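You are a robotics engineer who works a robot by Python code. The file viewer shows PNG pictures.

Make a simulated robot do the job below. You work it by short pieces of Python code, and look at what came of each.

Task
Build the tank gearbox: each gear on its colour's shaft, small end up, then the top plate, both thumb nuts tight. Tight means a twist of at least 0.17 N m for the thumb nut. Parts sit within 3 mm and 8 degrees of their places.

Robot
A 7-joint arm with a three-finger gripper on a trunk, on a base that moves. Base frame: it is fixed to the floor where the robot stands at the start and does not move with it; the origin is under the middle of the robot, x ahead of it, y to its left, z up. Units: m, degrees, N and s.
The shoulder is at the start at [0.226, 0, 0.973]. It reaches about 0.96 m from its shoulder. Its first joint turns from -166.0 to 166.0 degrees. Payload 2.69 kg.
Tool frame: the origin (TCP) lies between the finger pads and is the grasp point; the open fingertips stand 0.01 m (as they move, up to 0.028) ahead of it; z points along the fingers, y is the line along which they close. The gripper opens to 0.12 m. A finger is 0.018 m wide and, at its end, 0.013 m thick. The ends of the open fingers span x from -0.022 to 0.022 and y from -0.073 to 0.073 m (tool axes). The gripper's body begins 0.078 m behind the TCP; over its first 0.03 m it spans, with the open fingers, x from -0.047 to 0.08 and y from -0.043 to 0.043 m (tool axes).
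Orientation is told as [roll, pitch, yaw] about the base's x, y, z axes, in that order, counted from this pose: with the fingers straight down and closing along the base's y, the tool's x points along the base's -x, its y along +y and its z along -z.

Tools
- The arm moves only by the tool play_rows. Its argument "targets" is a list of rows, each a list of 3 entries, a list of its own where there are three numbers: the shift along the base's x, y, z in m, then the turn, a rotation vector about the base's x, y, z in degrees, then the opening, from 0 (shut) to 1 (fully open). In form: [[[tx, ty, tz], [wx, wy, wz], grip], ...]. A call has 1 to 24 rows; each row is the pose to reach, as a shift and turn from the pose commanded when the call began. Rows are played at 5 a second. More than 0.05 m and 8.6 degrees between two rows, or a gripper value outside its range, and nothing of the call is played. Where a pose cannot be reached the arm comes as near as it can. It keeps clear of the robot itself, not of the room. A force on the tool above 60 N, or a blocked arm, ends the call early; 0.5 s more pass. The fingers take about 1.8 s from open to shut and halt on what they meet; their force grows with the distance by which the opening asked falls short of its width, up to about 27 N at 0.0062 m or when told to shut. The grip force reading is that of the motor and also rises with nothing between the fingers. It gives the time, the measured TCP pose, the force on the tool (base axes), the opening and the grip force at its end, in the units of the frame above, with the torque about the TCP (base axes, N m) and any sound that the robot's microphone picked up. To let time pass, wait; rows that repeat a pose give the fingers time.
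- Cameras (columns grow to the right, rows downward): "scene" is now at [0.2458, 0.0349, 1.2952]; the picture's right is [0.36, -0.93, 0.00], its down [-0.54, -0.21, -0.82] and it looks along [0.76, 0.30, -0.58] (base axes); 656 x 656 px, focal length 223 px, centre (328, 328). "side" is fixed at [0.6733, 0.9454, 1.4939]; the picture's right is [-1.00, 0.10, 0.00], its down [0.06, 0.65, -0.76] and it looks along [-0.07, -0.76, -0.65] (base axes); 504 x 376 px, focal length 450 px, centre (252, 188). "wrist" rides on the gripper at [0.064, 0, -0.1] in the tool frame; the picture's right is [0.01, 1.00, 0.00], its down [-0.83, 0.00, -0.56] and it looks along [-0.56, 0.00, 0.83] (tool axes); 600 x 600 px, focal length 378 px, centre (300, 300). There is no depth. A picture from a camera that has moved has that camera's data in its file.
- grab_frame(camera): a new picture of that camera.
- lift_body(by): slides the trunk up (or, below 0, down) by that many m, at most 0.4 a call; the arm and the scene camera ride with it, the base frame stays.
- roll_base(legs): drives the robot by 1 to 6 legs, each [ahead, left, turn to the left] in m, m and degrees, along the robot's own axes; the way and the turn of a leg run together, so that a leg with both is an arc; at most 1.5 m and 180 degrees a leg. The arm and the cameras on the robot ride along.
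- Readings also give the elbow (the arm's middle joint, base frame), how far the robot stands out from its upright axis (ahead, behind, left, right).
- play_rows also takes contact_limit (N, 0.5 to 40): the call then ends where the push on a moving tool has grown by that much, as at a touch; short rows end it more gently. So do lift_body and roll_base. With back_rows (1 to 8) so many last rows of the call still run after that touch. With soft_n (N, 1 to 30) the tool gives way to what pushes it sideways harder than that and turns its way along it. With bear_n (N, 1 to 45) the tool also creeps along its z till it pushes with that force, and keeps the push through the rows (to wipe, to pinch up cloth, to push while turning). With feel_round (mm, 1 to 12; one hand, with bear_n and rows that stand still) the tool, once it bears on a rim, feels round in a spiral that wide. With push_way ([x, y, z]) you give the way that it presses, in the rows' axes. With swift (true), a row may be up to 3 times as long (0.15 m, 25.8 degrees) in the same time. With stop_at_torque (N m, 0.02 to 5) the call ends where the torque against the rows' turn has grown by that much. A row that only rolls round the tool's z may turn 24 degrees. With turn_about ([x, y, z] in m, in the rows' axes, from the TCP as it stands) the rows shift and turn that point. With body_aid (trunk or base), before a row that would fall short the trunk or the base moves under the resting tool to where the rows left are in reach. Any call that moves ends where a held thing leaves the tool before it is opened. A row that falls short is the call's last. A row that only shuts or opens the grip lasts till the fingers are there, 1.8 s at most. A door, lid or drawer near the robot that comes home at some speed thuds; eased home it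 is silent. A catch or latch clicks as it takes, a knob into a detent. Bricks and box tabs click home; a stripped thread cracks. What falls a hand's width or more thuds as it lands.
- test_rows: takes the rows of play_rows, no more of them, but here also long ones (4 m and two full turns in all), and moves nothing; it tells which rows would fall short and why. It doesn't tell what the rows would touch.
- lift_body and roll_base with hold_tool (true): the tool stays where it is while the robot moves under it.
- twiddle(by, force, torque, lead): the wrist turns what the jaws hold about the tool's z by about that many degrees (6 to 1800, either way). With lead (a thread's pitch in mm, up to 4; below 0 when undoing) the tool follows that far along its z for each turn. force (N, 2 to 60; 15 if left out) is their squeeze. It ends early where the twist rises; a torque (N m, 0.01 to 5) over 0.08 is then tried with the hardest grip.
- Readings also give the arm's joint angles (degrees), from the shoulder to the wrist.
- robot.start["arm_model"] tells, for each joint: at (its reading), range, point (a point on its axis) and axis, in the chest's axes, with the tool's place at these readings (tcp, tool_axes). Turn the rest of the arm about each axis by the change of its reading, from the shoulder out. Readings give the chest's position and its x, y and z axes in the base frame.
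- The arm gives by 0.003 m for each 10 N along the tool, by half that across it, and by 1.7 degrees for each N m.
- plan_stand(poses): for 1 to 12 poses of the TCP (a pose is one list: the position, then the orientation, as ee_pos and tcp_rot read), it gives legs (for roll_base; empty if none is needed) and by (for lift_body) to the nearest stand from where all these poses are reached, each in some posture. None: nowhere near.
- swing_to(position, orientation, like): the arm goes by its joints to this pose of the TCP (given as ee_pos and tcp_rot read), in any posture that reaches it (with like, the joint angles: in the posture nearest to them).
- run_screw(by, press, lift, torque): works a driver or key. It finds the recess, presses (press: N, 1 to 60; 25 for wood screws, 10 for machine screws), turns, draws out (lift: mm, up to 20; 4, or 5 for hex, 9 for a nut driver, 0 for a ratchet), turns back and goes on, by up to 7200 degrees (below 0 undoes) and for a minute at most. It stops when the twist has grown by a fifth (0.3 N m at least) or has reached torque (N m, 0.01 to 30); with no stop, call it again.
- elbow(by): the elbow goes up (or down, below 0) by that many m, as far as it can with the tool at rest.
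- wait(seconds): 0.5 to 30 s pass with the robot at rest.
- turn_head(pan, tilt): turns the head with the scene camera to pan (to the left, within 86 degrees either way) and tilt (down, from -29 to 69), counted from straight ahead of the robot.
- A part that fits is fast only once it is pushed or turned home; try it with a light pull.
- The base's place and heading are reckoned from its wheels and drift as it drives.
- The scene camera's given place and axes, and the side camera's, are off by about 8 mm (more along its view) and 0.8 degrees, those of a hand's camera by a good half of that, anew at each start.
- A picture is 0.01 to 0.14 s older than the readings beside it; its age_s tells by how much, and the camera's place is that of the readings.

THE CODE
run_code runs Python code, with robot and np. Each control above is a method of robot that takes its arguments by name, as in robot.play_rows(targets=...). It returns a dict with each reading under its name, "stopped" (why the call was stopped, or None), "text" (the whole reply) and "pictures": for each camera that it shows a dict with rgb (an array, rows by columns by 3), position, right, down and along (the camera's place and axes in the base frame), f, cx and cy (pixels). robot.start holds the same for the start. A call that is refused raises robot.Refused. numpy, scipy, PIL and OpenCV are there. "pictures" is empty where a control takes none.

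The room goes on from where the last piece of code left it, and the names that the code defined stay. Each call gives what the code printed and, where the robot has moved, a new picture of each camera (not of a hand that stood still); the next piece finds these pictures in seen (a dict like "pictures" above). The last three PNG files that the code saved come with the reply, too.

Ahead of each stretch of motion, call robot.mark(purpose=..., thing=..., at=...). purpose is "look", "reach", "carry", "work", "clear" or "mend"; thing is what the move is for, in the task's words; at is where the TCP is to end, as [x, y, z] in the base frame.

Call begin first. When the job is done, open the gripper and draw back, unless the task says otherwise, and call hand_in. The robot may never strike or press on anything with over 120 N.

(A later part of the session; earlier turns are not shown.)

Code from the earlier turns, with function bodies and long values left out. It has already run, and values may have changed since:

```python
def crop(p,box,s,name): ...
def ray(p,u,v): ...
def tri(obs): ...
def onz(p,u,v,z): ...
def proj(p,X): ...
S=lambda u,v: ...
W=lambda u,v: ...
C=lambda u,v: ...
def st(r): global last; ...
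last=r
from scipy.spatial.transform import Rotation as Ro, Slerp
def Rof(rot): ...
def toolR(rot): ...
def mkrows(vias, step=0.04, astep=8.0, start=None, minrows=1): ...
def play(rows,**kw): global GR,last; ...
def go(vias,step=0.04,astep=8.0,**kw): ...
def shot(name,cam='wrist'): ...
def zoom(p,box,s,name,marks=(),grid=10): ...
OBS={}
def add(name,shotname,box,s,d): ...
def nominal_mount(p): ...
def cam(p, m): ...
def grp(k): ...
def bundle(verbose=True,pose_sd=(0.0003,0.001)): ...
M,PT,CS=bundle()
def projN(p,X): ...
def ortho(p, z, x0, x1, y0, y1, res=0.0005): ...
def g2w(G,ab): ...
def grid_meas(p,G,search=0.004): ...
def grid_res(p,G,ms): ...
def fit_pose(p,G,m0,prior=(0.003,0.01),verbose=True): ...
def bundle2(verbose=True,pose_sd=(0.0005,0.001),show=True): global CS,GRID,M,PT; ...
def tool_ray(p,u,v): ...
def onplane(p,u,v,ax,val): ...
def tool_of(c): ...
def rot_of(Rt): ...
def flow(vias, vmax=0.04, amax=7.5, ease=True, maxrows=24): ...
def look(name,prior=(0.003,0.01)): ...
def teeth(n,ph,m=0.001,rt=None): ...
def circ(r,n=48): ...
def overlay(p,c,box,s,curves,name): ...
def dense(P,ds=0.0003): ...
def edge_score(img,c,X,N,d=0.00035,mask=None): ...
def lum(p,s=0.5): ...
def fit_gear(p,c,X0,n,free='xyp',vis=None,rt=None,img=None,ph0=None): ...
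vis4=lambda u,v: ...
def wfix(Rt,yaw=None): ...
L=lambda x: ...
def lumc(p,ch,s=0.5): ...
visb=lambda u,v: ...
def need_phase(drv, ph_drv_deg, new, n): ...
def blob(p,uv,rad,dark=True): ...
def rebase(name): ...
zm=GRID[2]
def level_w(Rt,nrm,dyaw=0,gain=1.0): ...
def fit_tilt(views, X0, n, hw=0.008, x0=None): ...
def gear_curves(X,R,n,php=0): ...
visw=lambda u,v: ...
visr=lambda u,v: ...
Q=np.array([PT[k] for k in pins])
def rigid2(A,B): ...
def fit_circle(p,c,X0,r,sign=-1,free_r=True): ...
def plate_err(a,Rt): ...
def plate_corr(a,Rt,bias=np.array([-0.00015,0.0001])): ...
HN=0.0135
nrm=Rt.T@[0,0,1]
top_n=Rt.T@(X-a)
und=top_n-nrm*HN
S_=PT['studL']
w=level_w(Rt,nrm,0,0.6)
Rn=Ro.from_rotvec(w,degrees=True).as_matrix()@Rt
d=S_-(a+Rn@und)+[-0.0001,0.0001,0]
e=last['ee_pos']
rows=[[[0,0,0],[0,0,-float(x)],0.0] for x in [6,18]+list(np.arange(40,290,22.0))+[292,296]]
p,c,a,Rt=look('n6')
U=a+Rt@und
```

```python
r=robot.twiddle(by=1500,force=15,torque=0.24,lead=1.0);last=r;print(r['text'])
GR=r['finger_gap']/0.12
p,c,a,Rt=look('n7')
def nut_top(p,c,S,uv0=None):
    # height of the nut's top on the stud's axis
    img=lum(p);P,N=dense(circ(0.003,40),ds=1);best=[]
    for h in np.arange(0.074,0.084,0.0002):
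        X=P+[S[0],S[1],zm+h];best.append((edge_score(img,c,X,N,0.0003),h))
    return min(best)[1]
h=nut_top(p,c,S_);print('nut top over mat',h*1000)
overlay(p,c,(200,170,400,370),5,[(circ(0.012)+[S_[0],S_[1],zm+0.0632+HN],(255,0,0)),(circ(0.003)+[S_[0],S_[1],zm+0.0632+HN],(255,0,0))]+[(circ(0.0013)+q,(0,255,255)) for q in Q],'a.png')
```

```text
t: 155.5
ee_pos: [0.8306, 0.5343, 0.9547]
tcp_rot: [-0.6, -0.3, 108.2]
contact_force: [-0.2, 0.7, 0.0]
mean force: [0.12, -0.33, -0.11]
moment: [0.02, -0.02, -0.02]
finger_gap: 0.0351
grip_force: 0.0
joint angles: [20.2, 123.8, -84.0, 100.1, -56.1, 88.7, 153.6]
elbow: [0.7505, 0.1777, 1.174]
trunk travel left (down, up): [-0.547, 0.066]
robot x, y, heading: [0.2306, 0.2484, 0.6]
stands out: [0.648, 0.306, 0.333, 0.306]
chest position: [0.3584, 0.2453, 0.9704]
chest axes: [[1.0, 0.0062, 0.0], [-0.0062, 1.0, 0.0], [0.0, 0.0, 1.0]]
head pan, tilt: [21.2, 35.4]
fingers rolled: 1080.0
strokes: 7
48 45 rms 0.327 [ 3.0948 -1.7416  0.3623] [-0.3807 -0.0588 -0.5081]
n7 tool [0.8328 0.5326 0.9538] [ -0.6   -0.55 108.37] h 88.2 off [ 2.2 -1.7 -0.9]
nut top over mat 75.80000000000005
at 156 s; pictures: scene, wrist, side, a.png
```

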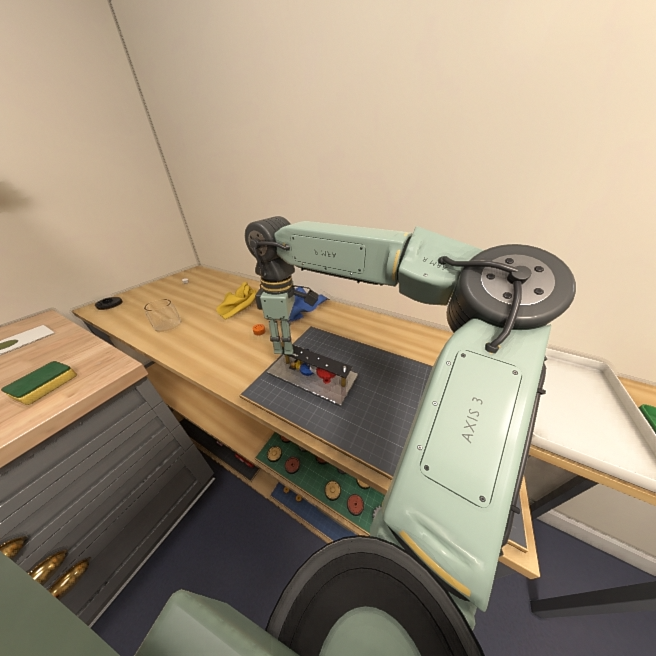

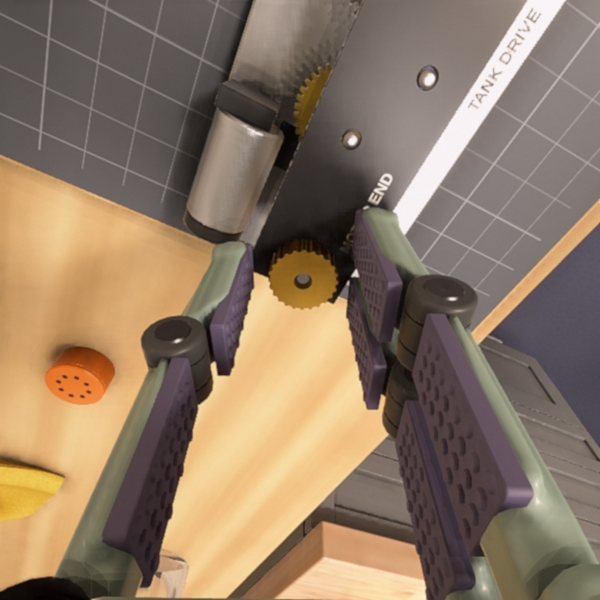

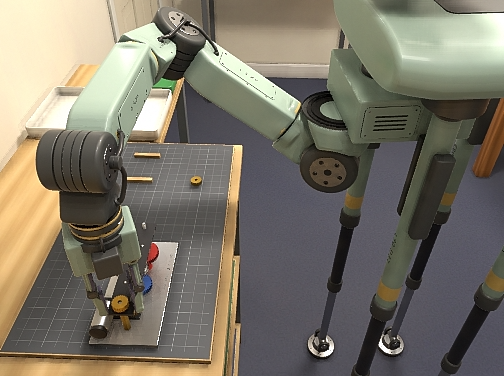

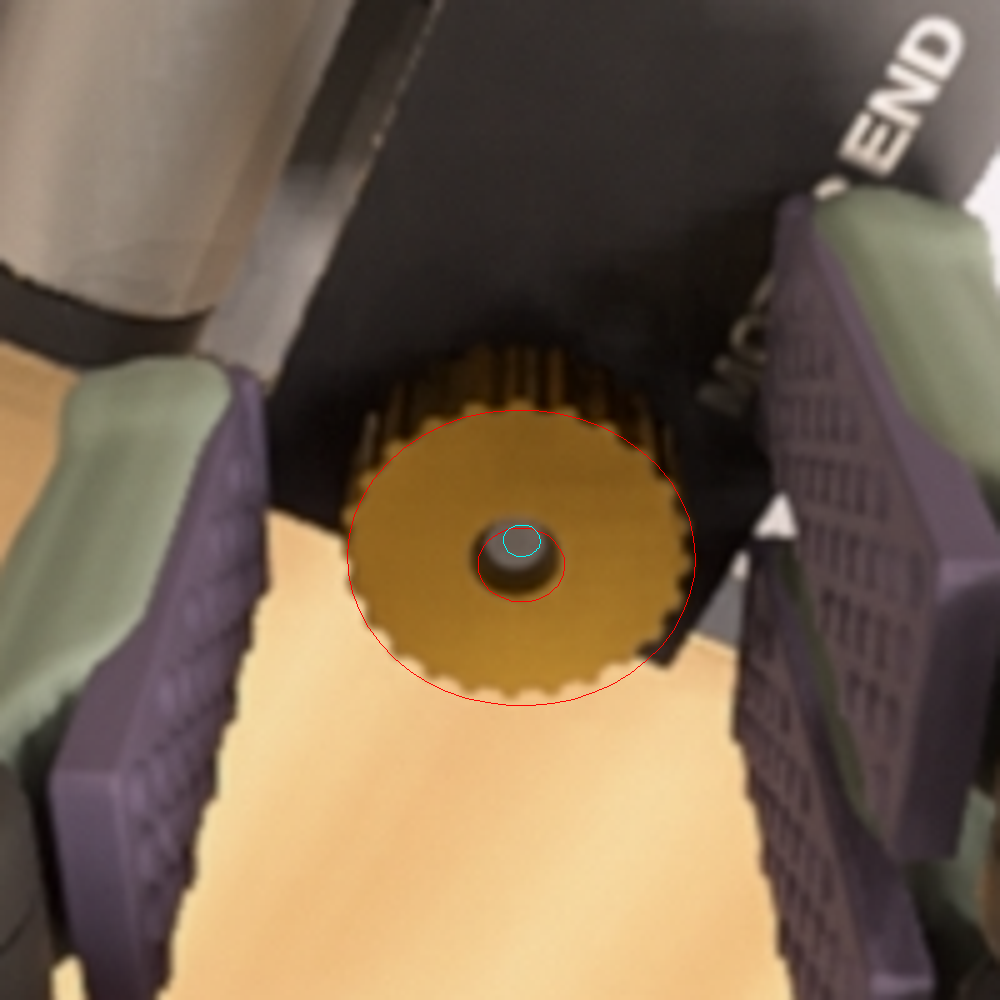

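```python
print({k:v for k,v in r.items() if k not in('text','pictures')})
```

```text
{'stopped': None, 't': 155.5, 'ee_pos': [0.8306, 0.5343, 0.9547], 'tcp_rot': [-0.6, -0.3, 108.2], 'contact_force': [-0.2, 0.7, 0.0], 'mean force': [0.12, -0.33, -0.11], 'moment': [0.02, -0.02, -0.02], 'finger_gap': 0.0351, 'grip_force': 0.0, 'joint angles': [20.2, 123.8, -84.0, 100.1, -56.1, 88.7, 153.6], 'elbow': [0.7505, 0.1777, 1.174], 'trunk travel left (down, up)': [-0.547, 0.066], 'robot x, y, heading': [0.2306, 0.2484, 0.6], 'stands out': [0.648, 0.306, 0.333, 0.306], 'chest position': [0.3584, 0.2453, 0.9704], 'chest axes': [[1.0, 0.0062, 0.0], [-0.0062, 1.0, 0.0], [0.0, 0.0, 1.0]], 'head pan, tilt': [21.2, 35.4], 'fingers rolled': 1080.0, 'strokes': 7}
at 156 s; pictures: none, as the robot has not moved
```

```python
r=robot.twiddle(by=540,force=15,torque=0.24,lead=1.0);last=r;print(r['text'])
GR=r['finger_gap']/0.12
p,c,a,Rt=look('n8')
h=nut_top(p,c,S_);print('nut top over mat',h*1000)
overlay(p,c,(200,170,400,370),5,[(circ(0.012)+[S_[0],S_[1],zm+0.0632+HN],(255,0,0)),(circ(0.003)+[S_[0],S_[1],zm+0.0632+HN],(255,0,0))]+[(circ(0.0013)+q,(0,255,255)) for q in Q],'a.png')
```

```text
t: 178.8
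ee_pos: [0.8311, 0.5348, 0.952]
tcp_rot: [-0.2, 0.0, 158.6]
contact_force: [0.1, -0.1, -0.1]
mean force: [0.34, 0.18, -0.2]
moment: [-0.01, 0.01, 0.01]
finger_gap: 0.0354
grip_force: 0.2
joint angles: [19.0, 119.0, -80.8, 99.9, -60.0, 92.9, 105.9]
elbow: [0.7669, 0.1807, 1.1504]
trunk travel left (down, up): [-0.547, 0.066]
robot x, y, heading: [0.2306, 0.2484, 0.6]
stands out: [0.685, 0.306, 0.334, 0.306]
chest position: [0.3584, 0.2453, 0.9704]
chest axes: [[1.0, 0.0062, 0.0], [-0.0062, 1.0, 0.0], [0.0, 0.0, 1.0]]
head pan, tilt: [21.2, 35.4]
fingers rolled: 136.0
strokes: 3
stopped: the twist at the wrist rose to the torque asked for
27 27 rms 0.284 [ 4.3519 -1.4175  0.6458] [-0.7521 -0.0222 -0.5074]
n8 tool [0.8337 0.5343 0.9504] [ -0.18  -0.52 158.73] h 84.8 off [ 2.6 -0.5 -1.6]
nut top over mat 74.0
at 179 s; pictures: scene, wrist, side, a.png
```

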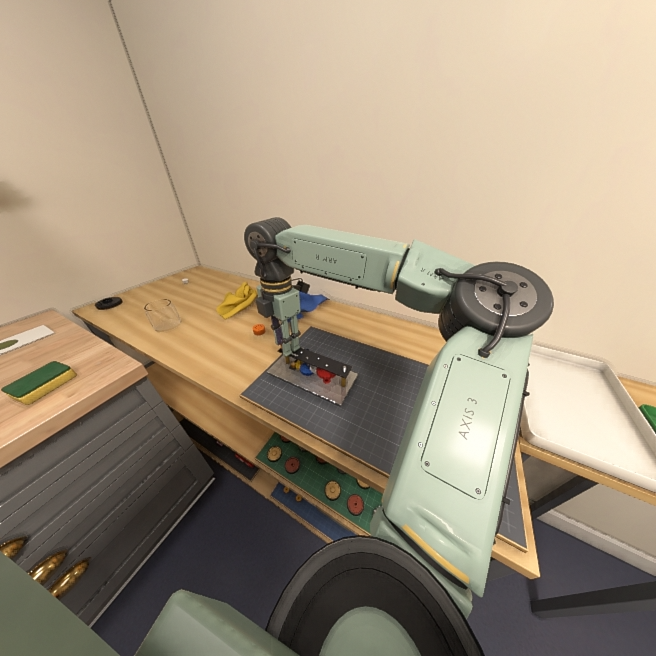

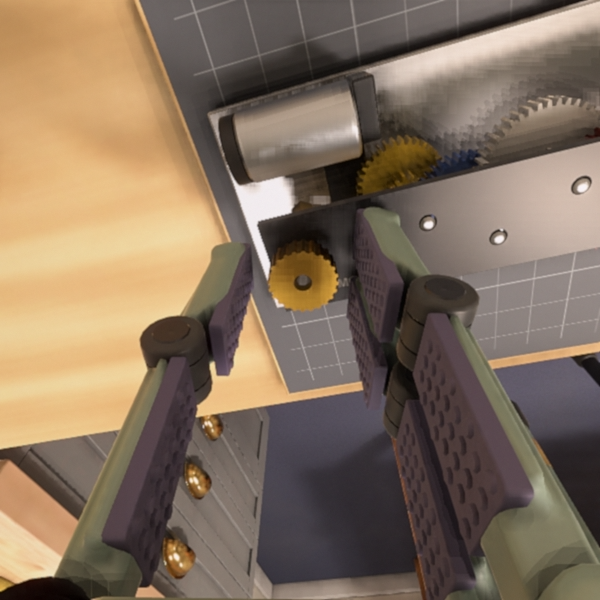

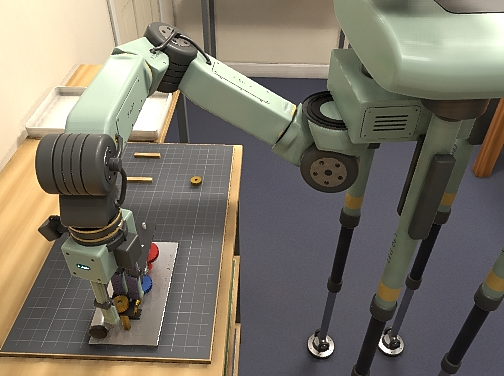

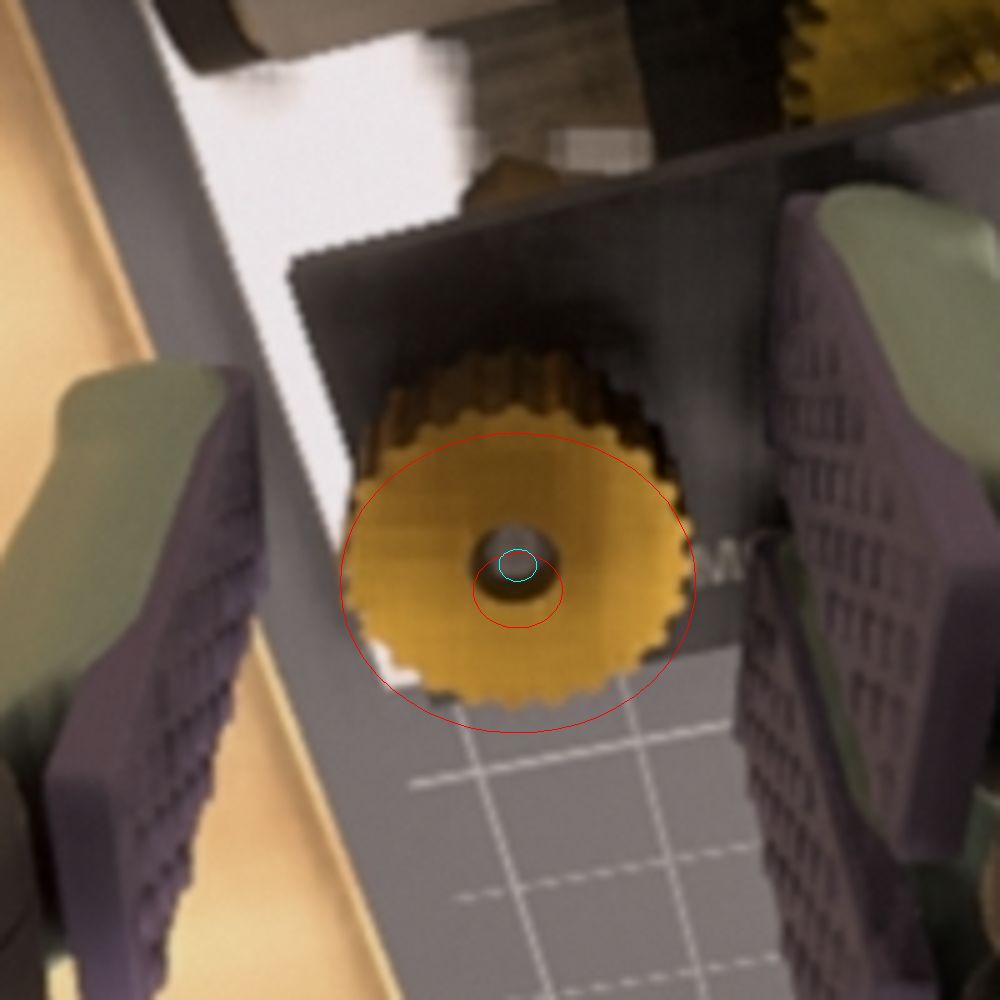

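```python
e=np.array(last['ee_pos']);rt0=last['tcp_rot']
NA=onz(CS['y1'],*OBS['nA']['y1'],zm+HN)
T=np.array([NA[0]-0.0005,NA[1]+0.0005,zm+0.046])
robot.mark(purpose="clear",thing="first thumb nut",at=[float(e[0]),float(e[1]),float(e[2]+0.028)])
r=play([[[0,0,0.008],[0,0,0],0.3],[[0,0,0.028],[0,0,0],0.3]])
robot.mark(purpose="reach",thing="second thumb nut",at=[float(T[0]),float(T[1]),0.894])
rows=flow([([0.81,0.46,0.988],[0,0,-170],0.3),([0.762,0.30,0.978],[0,0,-110],0.3),([T[0]+0.003,T[1]+0.014,0.938],[0,0,-78],0.3),(T,[0,0,-72],0.3)],amax=8)
print(len(rows),robot.test_rows(targets=rows)['text'])
r=play(rows)
p,c,a,Rt=look('m1')
overlay(p,c,(200,150,400,350),5,[(circ(0.012)+NA,(255,0,0)),(circ(0.003)+NA,(255,0,0))],'a.png')
sd=robot.grab_frame(camera='side')['pictures']['side'];zoom(sd,(80,200,200,350),7,'b.png')
```

```text
{'t': 179.7, 'stopped': None, 'ee_pos': [0.8315, 0.5343, 0.9798], 'tcp_rot': [-0.2, 0.0, 158.6], 'contact_force': [-0.9, -0.6, 0.1], 'moment': [-0.04, 0.04, 0.0], 'finger_gap': 0.0354, 'grip_force': 0.1, 'joint angles': [17.5, 116.4, -75.5, 97.0, -61.8, 99.5, 107.1]}
["joints allow a turn about the tool's z of: [60.0, -280.0]"]
18 every row is in reach
{'t': 183.8, 'stopped': None, 'ee_pos': [0.7288, 0.1836, 0.9138], 'tcp_rot': [-0.1, 0.2, -72.0], 'contact_force': [-0.2, -0.6, -0.1], 'moment': [0.0, 0.01, 0.0], 'finger_gap': 0.0354, 'grip_force': 0.0, 'joint angles': [86.2, 103.2, -59.8, 136.9, -58.3, 99.7, -50.7]}
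["joints allow a turn about the tool's z of: [40.0, -130.0]"]
139 128 rms 0.365 [ 1.7827 -1.6458  0.9509] [-0.1873  0.1756 -0.5478]
m1 tool [0.7284 0.185  0.9127] [  0.01   0.32 -71.64] h 47.1 off [-0.4  1.4 -1.1]
at 184 s; pictures: scene, wrist, side, a.png, b.png
```

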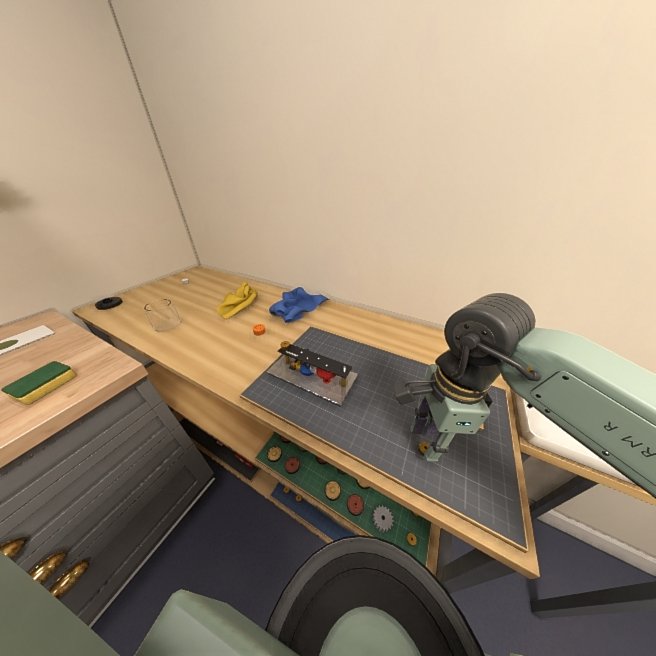

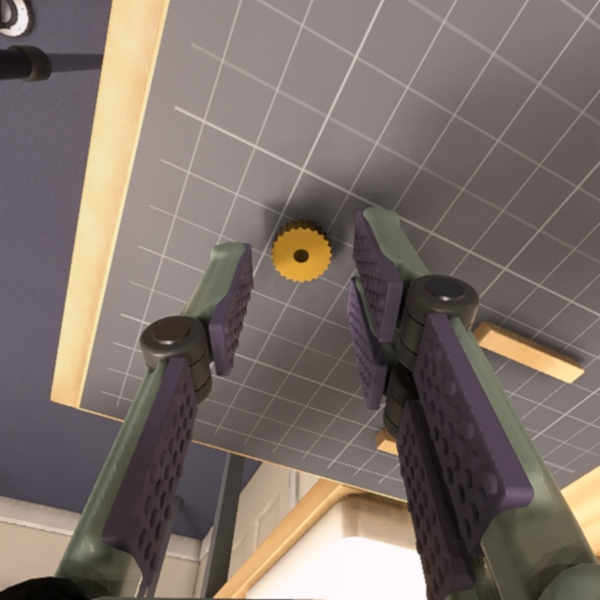

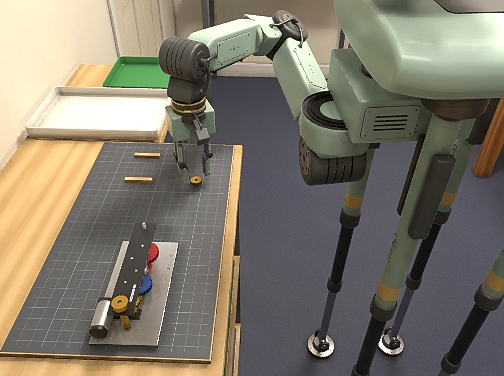

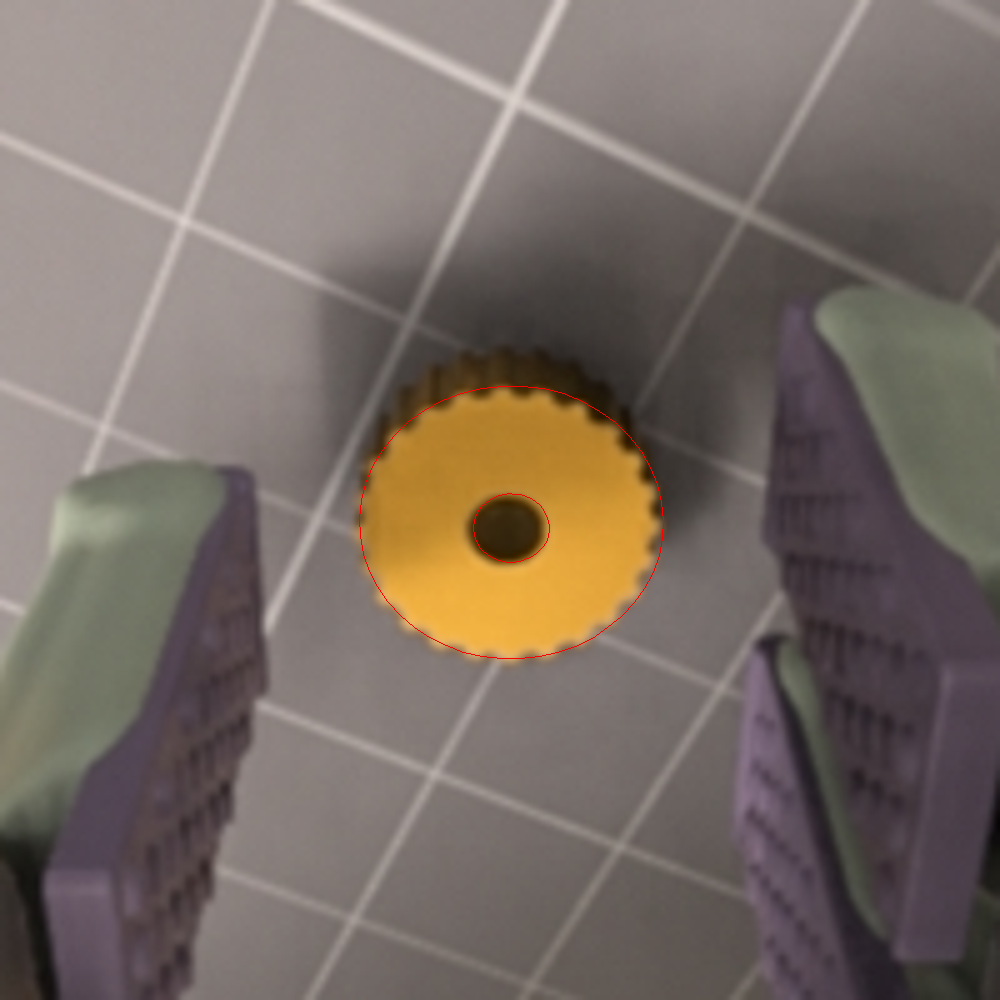

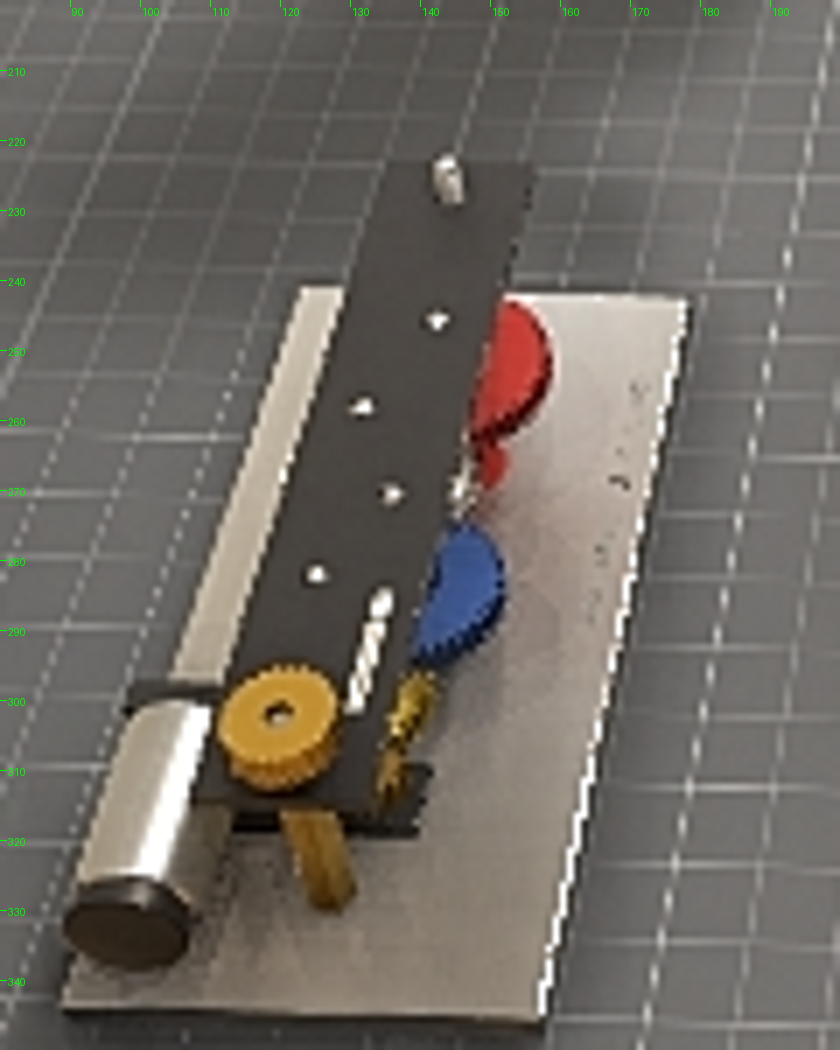

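```python
Nb=onz(c,200+506/5,150+529/5,zm+HN)
w,Rn=wfix(Rt);w=w*0.6
d=np.r_[Nb[:2],zm]-(a+Rn@np.array([-0.0013,0.0003,0.0275]));print(d,w)
r=play([[L([d[0],d[1],d[2]*0.55]),L(w),0.28],[L([d[0],d[1],d[2]*0.9]),L(w),0.26],[L(d),L(w),0.24],[L(d),L(w),0.0]])
p,c,a,Rt=look('m2')
X,r_=fit_circle(p,c,Nb,0.003);print(X,r_,Rt.T@(X-a))
overlay(p,c,(230,200,370,340),6,[(circ(0.012)+X,(255,0,0)),(circ(0.003)+X,(255,0,0))],'b.png')
assert 0.021<last['finger_gap']<0.024 and abs(r_-0.003)<0.0003
nrm=Rt.T@[0,0,1];top_n=Rt.T@(X-a);und=top_n-nrm*HN
yaw=45;Rn=toolR([0,0,yaw]);S_=PT['studR']
T=S_+[0,0,0.008]-Rn@und-np.array([-0.0005,-0.001,-0.001])
robot.mark(purpose="carry",thing="second thumb nut",at=[float(T[0]),float(T[1]),0.961])
e=np.array(last['ee_pos'])
rows=flow([(e+[0.003,0.005,0.035],[0,0,-58],0),([0.775,0.285,0.978],[0,0,-10],0),([T[0]-0.007,T[1]-0.016,0.982],[0,0,yaw-14],0),(T,[0,0,yaw],0)],amax=8)
print(len(rows),robot.test_rows(targets=rows)['text'])
r=play(rows)
p,c,a,Rt=look('m3')
print('under',(a+Rt@und-S_)*1000,'tilt',np.degrees(Rt@nrm)[:2])
overlay(p,c,(200,150,420,400),4,[(circ(0.012)+a+Rt@top_n,(255,0,0))]+[(circ(0.0013)+q,(0,255,255)) for q in Q]+[(circ(0.003)+[S_[0],S_[1],zm+0.0632],(0,255,0))],'a.png')
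```

```text
[-0.0001 -0.0018 -0.0196] [-0.1841 -0.0561  0.    ]
{'t': 185.3, 'stopped': None, 'ee_pos': [0.7282, 0.1827, 0.8923], 'tcp_rot': [-0.1, -0.1, -72.0], 'contact_force': [-0.2, -1.0, -0.2], 'moment': [0.0, 0.02, 0.03], 'finger_gap': 0.0228, 'grip_force': 27.4, 'joint angles': [86.6, 101.6, -62.6, 138.8, -61.5, 98.5, -50.5]}
["joints allow a turn about the tool's z of: [50.0, -130.0]"]
126 111 rms 0.316 [ 3.0491 -1.88    0.4134] [ 0.086   0.0023 -0.5831]
m2 tool [0.7281 0.1832 0.892 ] [ -0.12   0.03 -71.67] h 26.5 off [-0.1  0.5 -0.3]
[0.7287 0.1819 0.8791] 0.0029210753971788757 [-0.0015  0.0002  0.013 ]
16 every row is in reach
{'t': 188.9, 'stopped': None, 'ee_pos': [0.8136, 0.3701, 0.9747], 'tcp_rot': [-0.1, 0.3, 45.0], 'contact_force': [-0.5, -0.2, -0.4], 'moment': [-0.05, 0.0, 0.02], 'finger_gap': 0.0228, 'grip_force': 26.7, 'joint angles': [43.3, 107.6, -62.2, 115.0, -61.2, 106.2, -144.5]}
["joints allow a turn about the tool's z of: [320.0, -30.0]"]
208 201 rms 0.304 [ 1.7595 -0.5989 -0.0767] [-0.2305 -0.1711 -0.5864]
m3 tool [0.8129 0.37   0.9746] [-0.27  0.23 45.21] h 109.0 off [-0.7 -0.1 -0.1]
under [ 0.3536 -0.2489  9.1314] tilt [0.0335 0.255 ]
at 189 s; pictures: scene, wrist, side, b.png, a.png
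```

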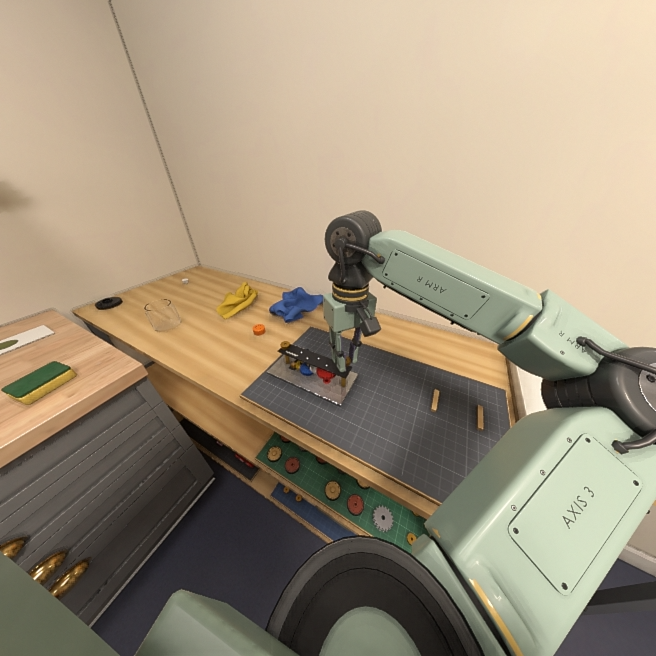

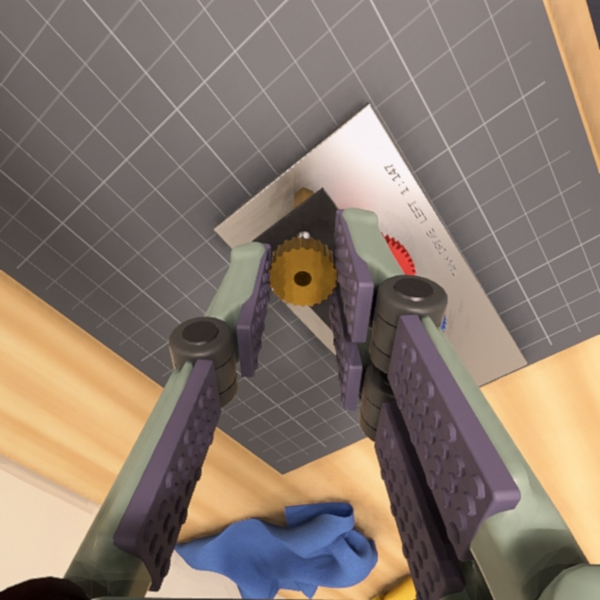

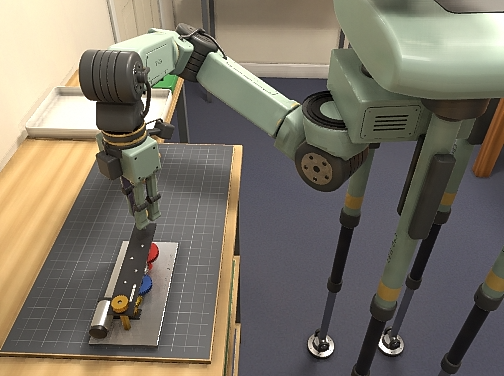

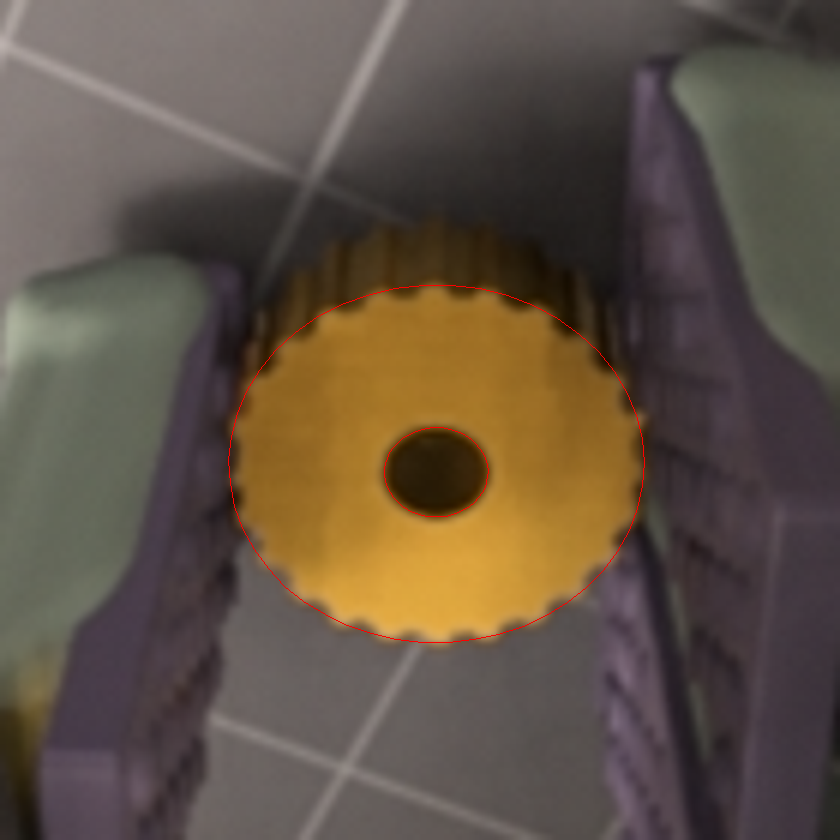

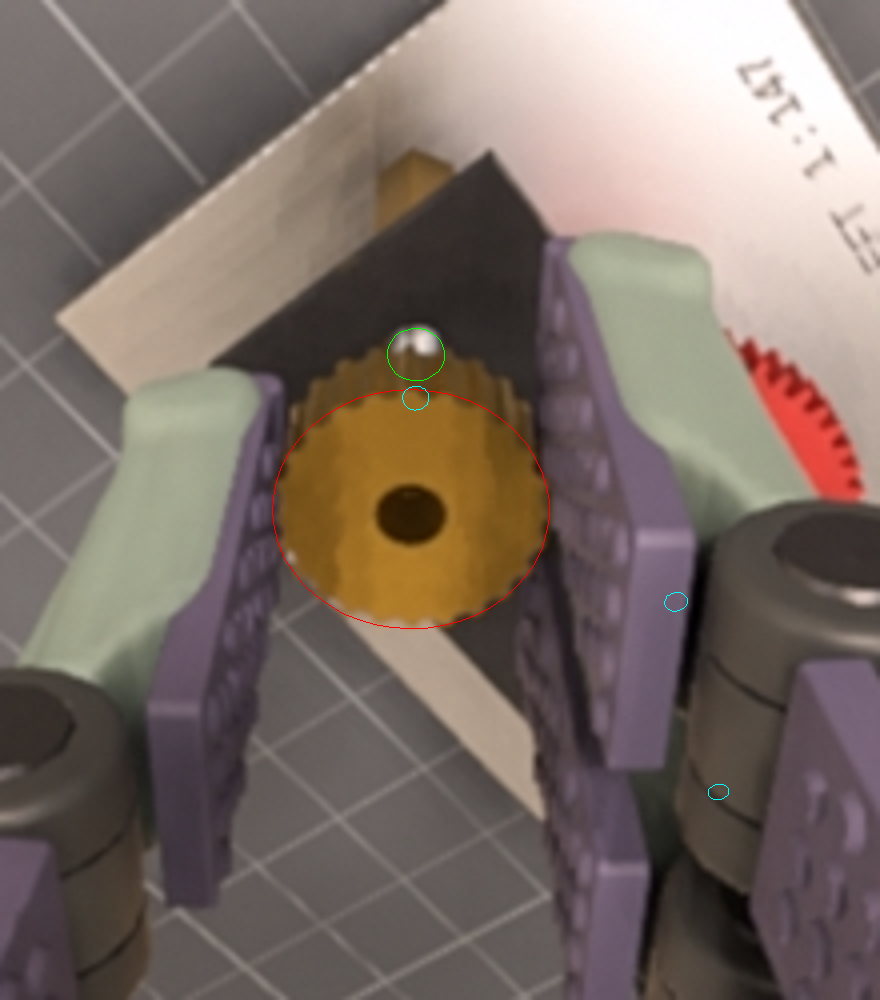

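```python
w=level_w(Rt,nrm,0,0.5);Rn=Ro.from_rotvec(w,degrees=True).as_matrix()@Rt
d=S_-(a+Rn@und)+[-0.0001,-0.0001,0];print(d,w)
rows=[[L([d[0],d[1],-z]),L(w),0.0] for z in(0.003,0.006,0.008,0.0095,0.011,0.0125,0.014,0.0155,0.0165,0.0175,0.0185)]
r=play(rows,contact_limit=3.5)
p,c,a,Rt=look('m4')
U=a+Rt@und;print('under',(U-S_)*1000,'over mat',(U[2]-zm)*1000,'tilt',np.degrees(Rt@nrm)[:2])
overlay(p,c,(200,150,400,350),5,[(circ(0.012)+a+Rt@top_n,(255,0,0))]+[(circ(0.0013)+q,(0,255,255)) for q in Q],'a.png')
```

```text
[-0.0005  0.0001 -0.0091] [ 0.1275 -0.0168  0.    ]
{'t': 191.3, 'stopped': "stopped in row 10: the force on the tool changed by as much as was asked; the commanded pose now lies on the row's line, as far along as the tool got", 'ee_pos': [0.8133, 0.3708, 0.9595], 'tcp_rot': [0.0, 0.2, 44.9], 'contact_force': [0.1, 1.7, 1.7], 'moment': [0.0, 0.0, 0.01], 'finger_gap': 0.0228, 'grip_force': 27.0, 'joint angles': [43.6, 106.3, -63.5, 116.8, -62.6, 105.0, -143.9]}
["joints allow a turn about the tool's z of: [320.0, -30.0]", "stopped in row 10: the force on the tool changed by as much as was asked; the commanded pose now lies on the row's line, as far along as the tool got"]
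197 183 rms 0.27 [ 1.901  -0.1374  1.0299] [-0.1363 -0.3145 -0.6191]
m4 tool [0.8123 0.3705 0.9589] [-0.23  0.15 45.14] h 93.3 off [-1.  -0.3 -0.6]
under [-0.1621  0.3371 -6.5756] over mat 66.85490026328 tilt [0.0061 0.1581]
at 191 s; pictures: scene, wrist, side, a.png
```

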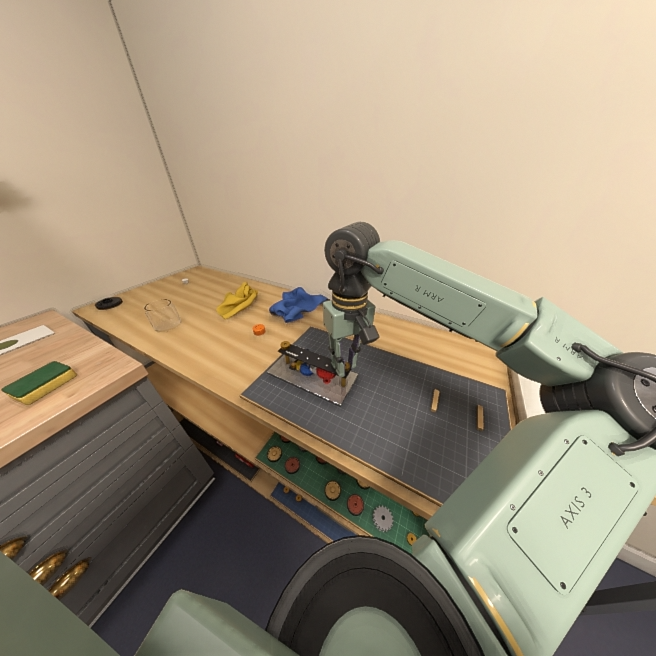

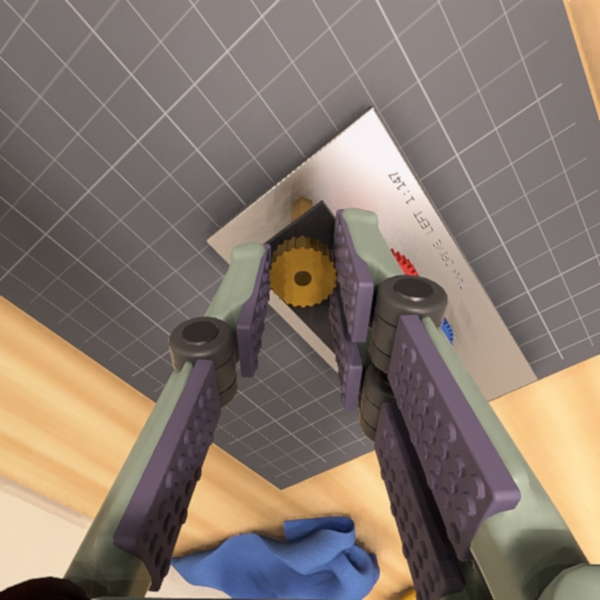

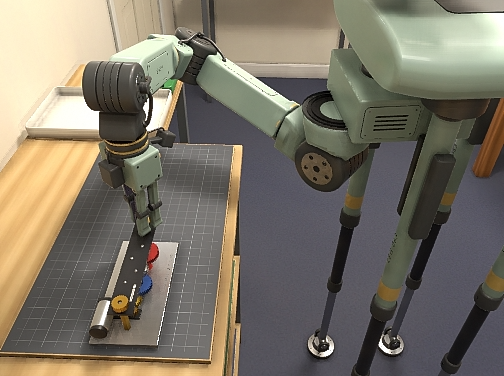

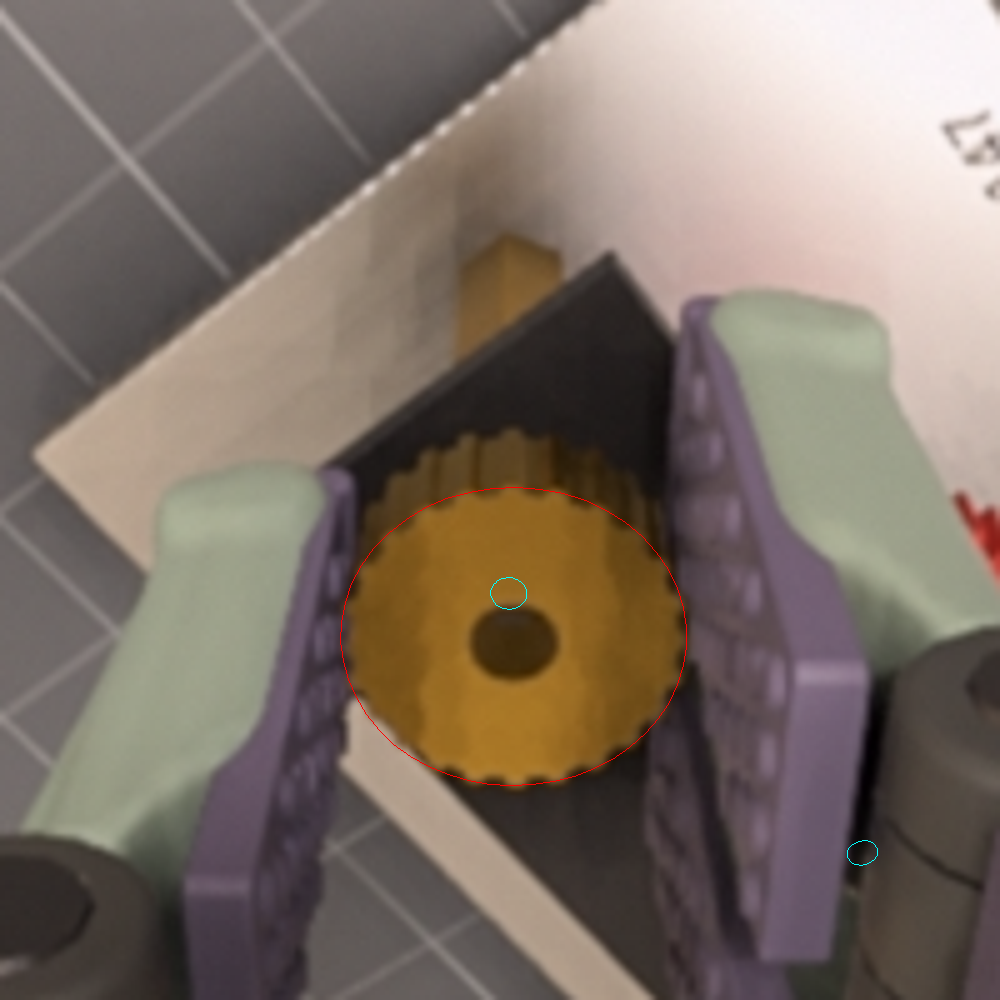

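```python
e=last['ee_pos']
robot.mark(purpose="work",thing="second thumb nut",at=[e[0],e[1],e[2]-0.0037])
rows=[[[0,0,0],[0,0,-float(x)],0.0] for x in [6,18]+list(np.arange(40,290,22.0))+[294,300]]
print(len(rows),robot.test_rows(targets=rows)['text'])
r=play(rows,bear_n=3.5,stop_at_torque=0.2)
p,c,a,Rt=look('m5')
U=a+Rt@und;print('under',(U-S_)*1000,'over mat',(U[2]-zm)*1000,'tilt',np.degrees(Rt@nrm)[:2])
overlay(p,c,(200,150,400,350),5,[(circ(0.012)+a+Rt@top_n,(255,0,0))]+[(circ(0.0013)+q,(0,255,255)) for q in Q],'a.png')
```

```text
16 every row is in reach
{'t': 195.2, 'stopped': None, 'ee_pos': [0.8137, 0.3705, 0.9577], 'tcp_rot': [-0.1, -0.3, 104.8], 'contact_force': [3.2, 2.5, 2.6], 'moment': [0.03, -0.13, 0.06], 'finger_gap': 0.0228, 'grip_force': 27.1, 'joint angles': [52.3, 125.0, -72.4, 117.0, -51.3, 87.4, 145.1]}
["joints allow a turn about the tool's z of: [20.0, -330.0]"]
180 174 rms 0.28 [ 2.3389 -1.1137 -0.4437] [-0.0002 -0.0663 -0.4951]
m5 tool [0.8141 0.3705 0.9582] [ -0.06  -0.11 105.  ] h 92.6 off [ 0.4 -0.   0.5]
under [ 0.0757  0.605  -7.3104] over mat 66.12009505051364 tilt [ 0.0903 -0.1259]
at 195 s; pictures: scene, wrist, side, a.png
```

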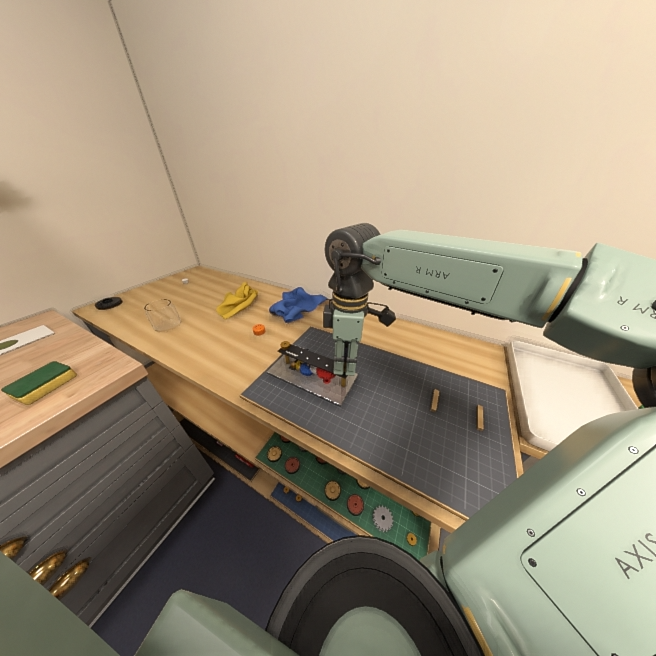

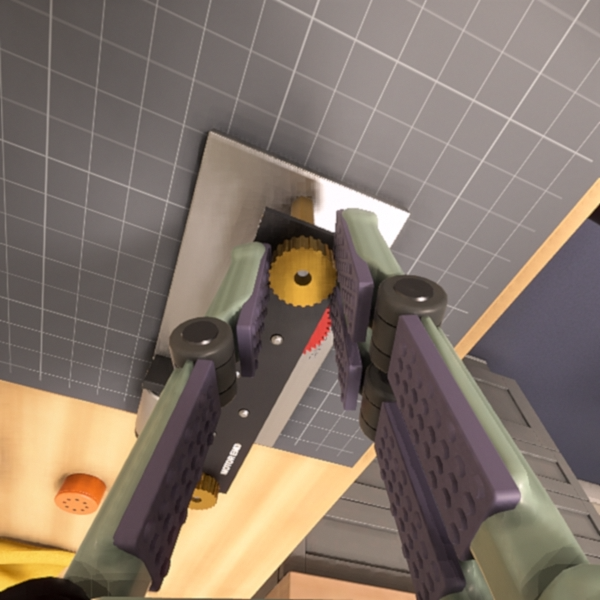

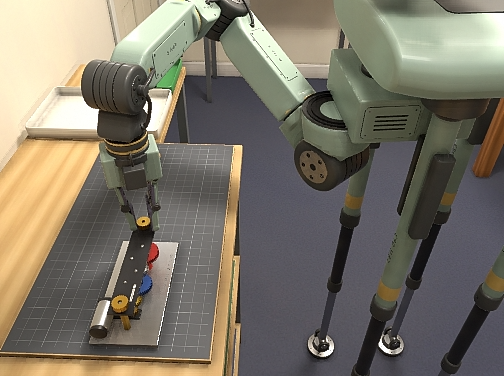

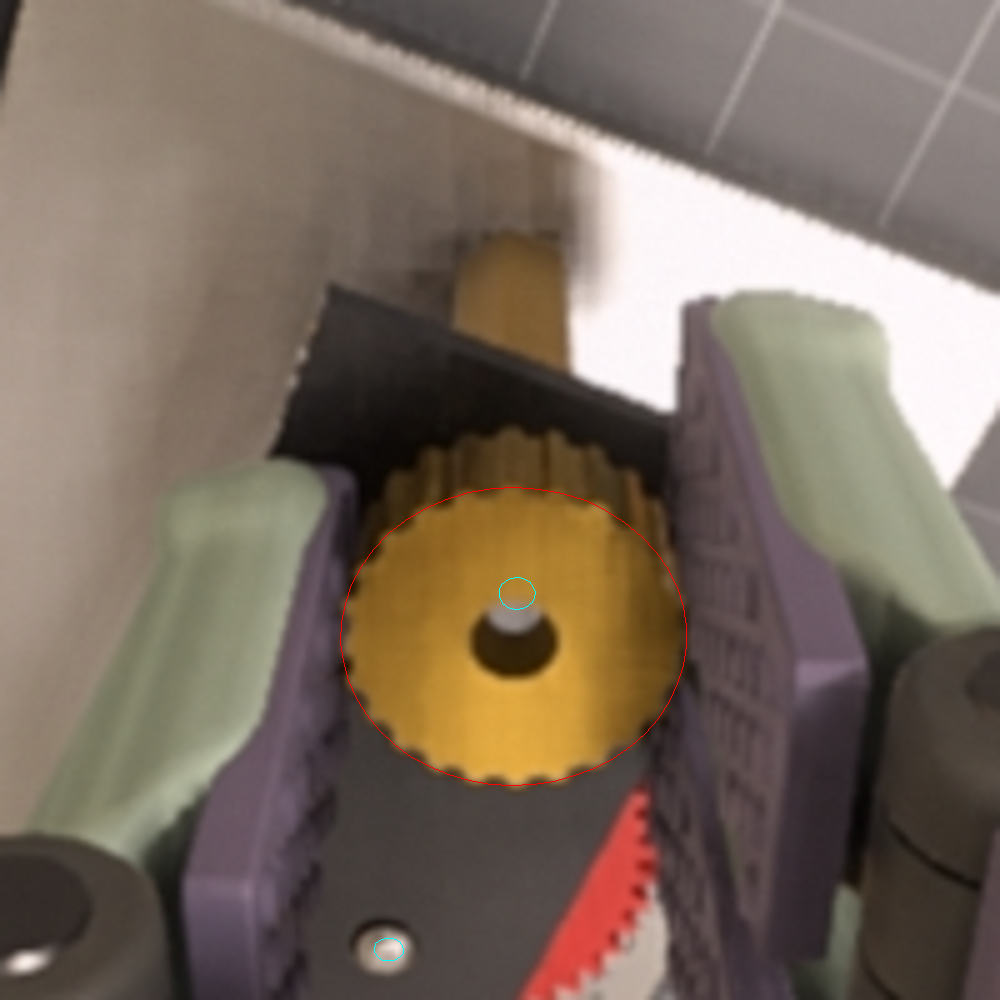

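```python
for k,by in enumerate((1500,540)):
    r=robot.twiddle(by=by,force=15,torque=0.24,lead=0.9);last=r
    print({q:r.get(q) for q in('t','stopped','ee_pos','tcp_rot','mean force','finger_gap','fingers rolled','strokes','joint angles')},[l for l in r['text'].split('\n')[15:]])
    if r['stopped'] or r['ee_pos'][2]<0.9525: break
GR=r['finger_gap']/0.12
p,c,a,Rt=look('m6')
h=nut_top(p,c,S_);print('nut top over mat',h*1000)
overlay(p,c,(200,170,400,370),5,[(circ(0.012)+[S_[0],S_[1],zm+0.0632+HN],(255,0,0)),(circ(0.003)+[S_[0],S_[1],zm+0.0632+HN],(255,0,0))]+[(circ(0.0013)+q,(0,255,255)) for q in Q],'a.png')
```

```text
{'t': 257.1, 'stopped': None, 'ee_pos': [0.8128, 0.3717, 0.9559], 'tcp_rot': [-0.6, -0.3, 104.6], 'mean force': [-0.1, 0.01, -0.09], 'finger_gap': 0.0346, 'fingers rolled': 1080.0, 'strokes': 7, 'joint angles': [52.1, 123.8, -71.9, 117.6, -52.5, 87.7, 146.3]} ['head pan, tilt: [21.2, 35.4]', 'fingers rolled: 1080.0', 'strokes: 7']
{'t': 280.1, 'stopped': 'the twist at the wrist rose to the torque asked for', 'ee_pos': [0.8135, 0.3709, 0.9546], 'tcp_rot': [-0.1, 0.6, 172.5], 'mean force': [-0.06, -0.27, 0.21], 'finger_gap': 0.0346, 'fingers rolled': 116.0, 'strokes': 3, 'joint angles': [48.2, 115.4, -68.4, 117.7, -58.1, 95.3, 83.9]} ['head pan, tilt: [21.2, 35.4]', 'fingers rolled: 116.0', 'strokes: 3', 'stopped: the twist at the wrist rose to the torque asked for']
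123 118 rms 0.314 [ 4.8066 -2.0615  0.3878] [-0.4005 -0.0157 -0.6046]
m6 tool [0.8151 0.3717 0.953 ] [ -0.13   0.34 172.62] h 87.4 off [ 1.6  0.8 -1.6]
nut top over mat 75.00000000000003
at 280 s; pictures: scene, wrist, side, a.png
```

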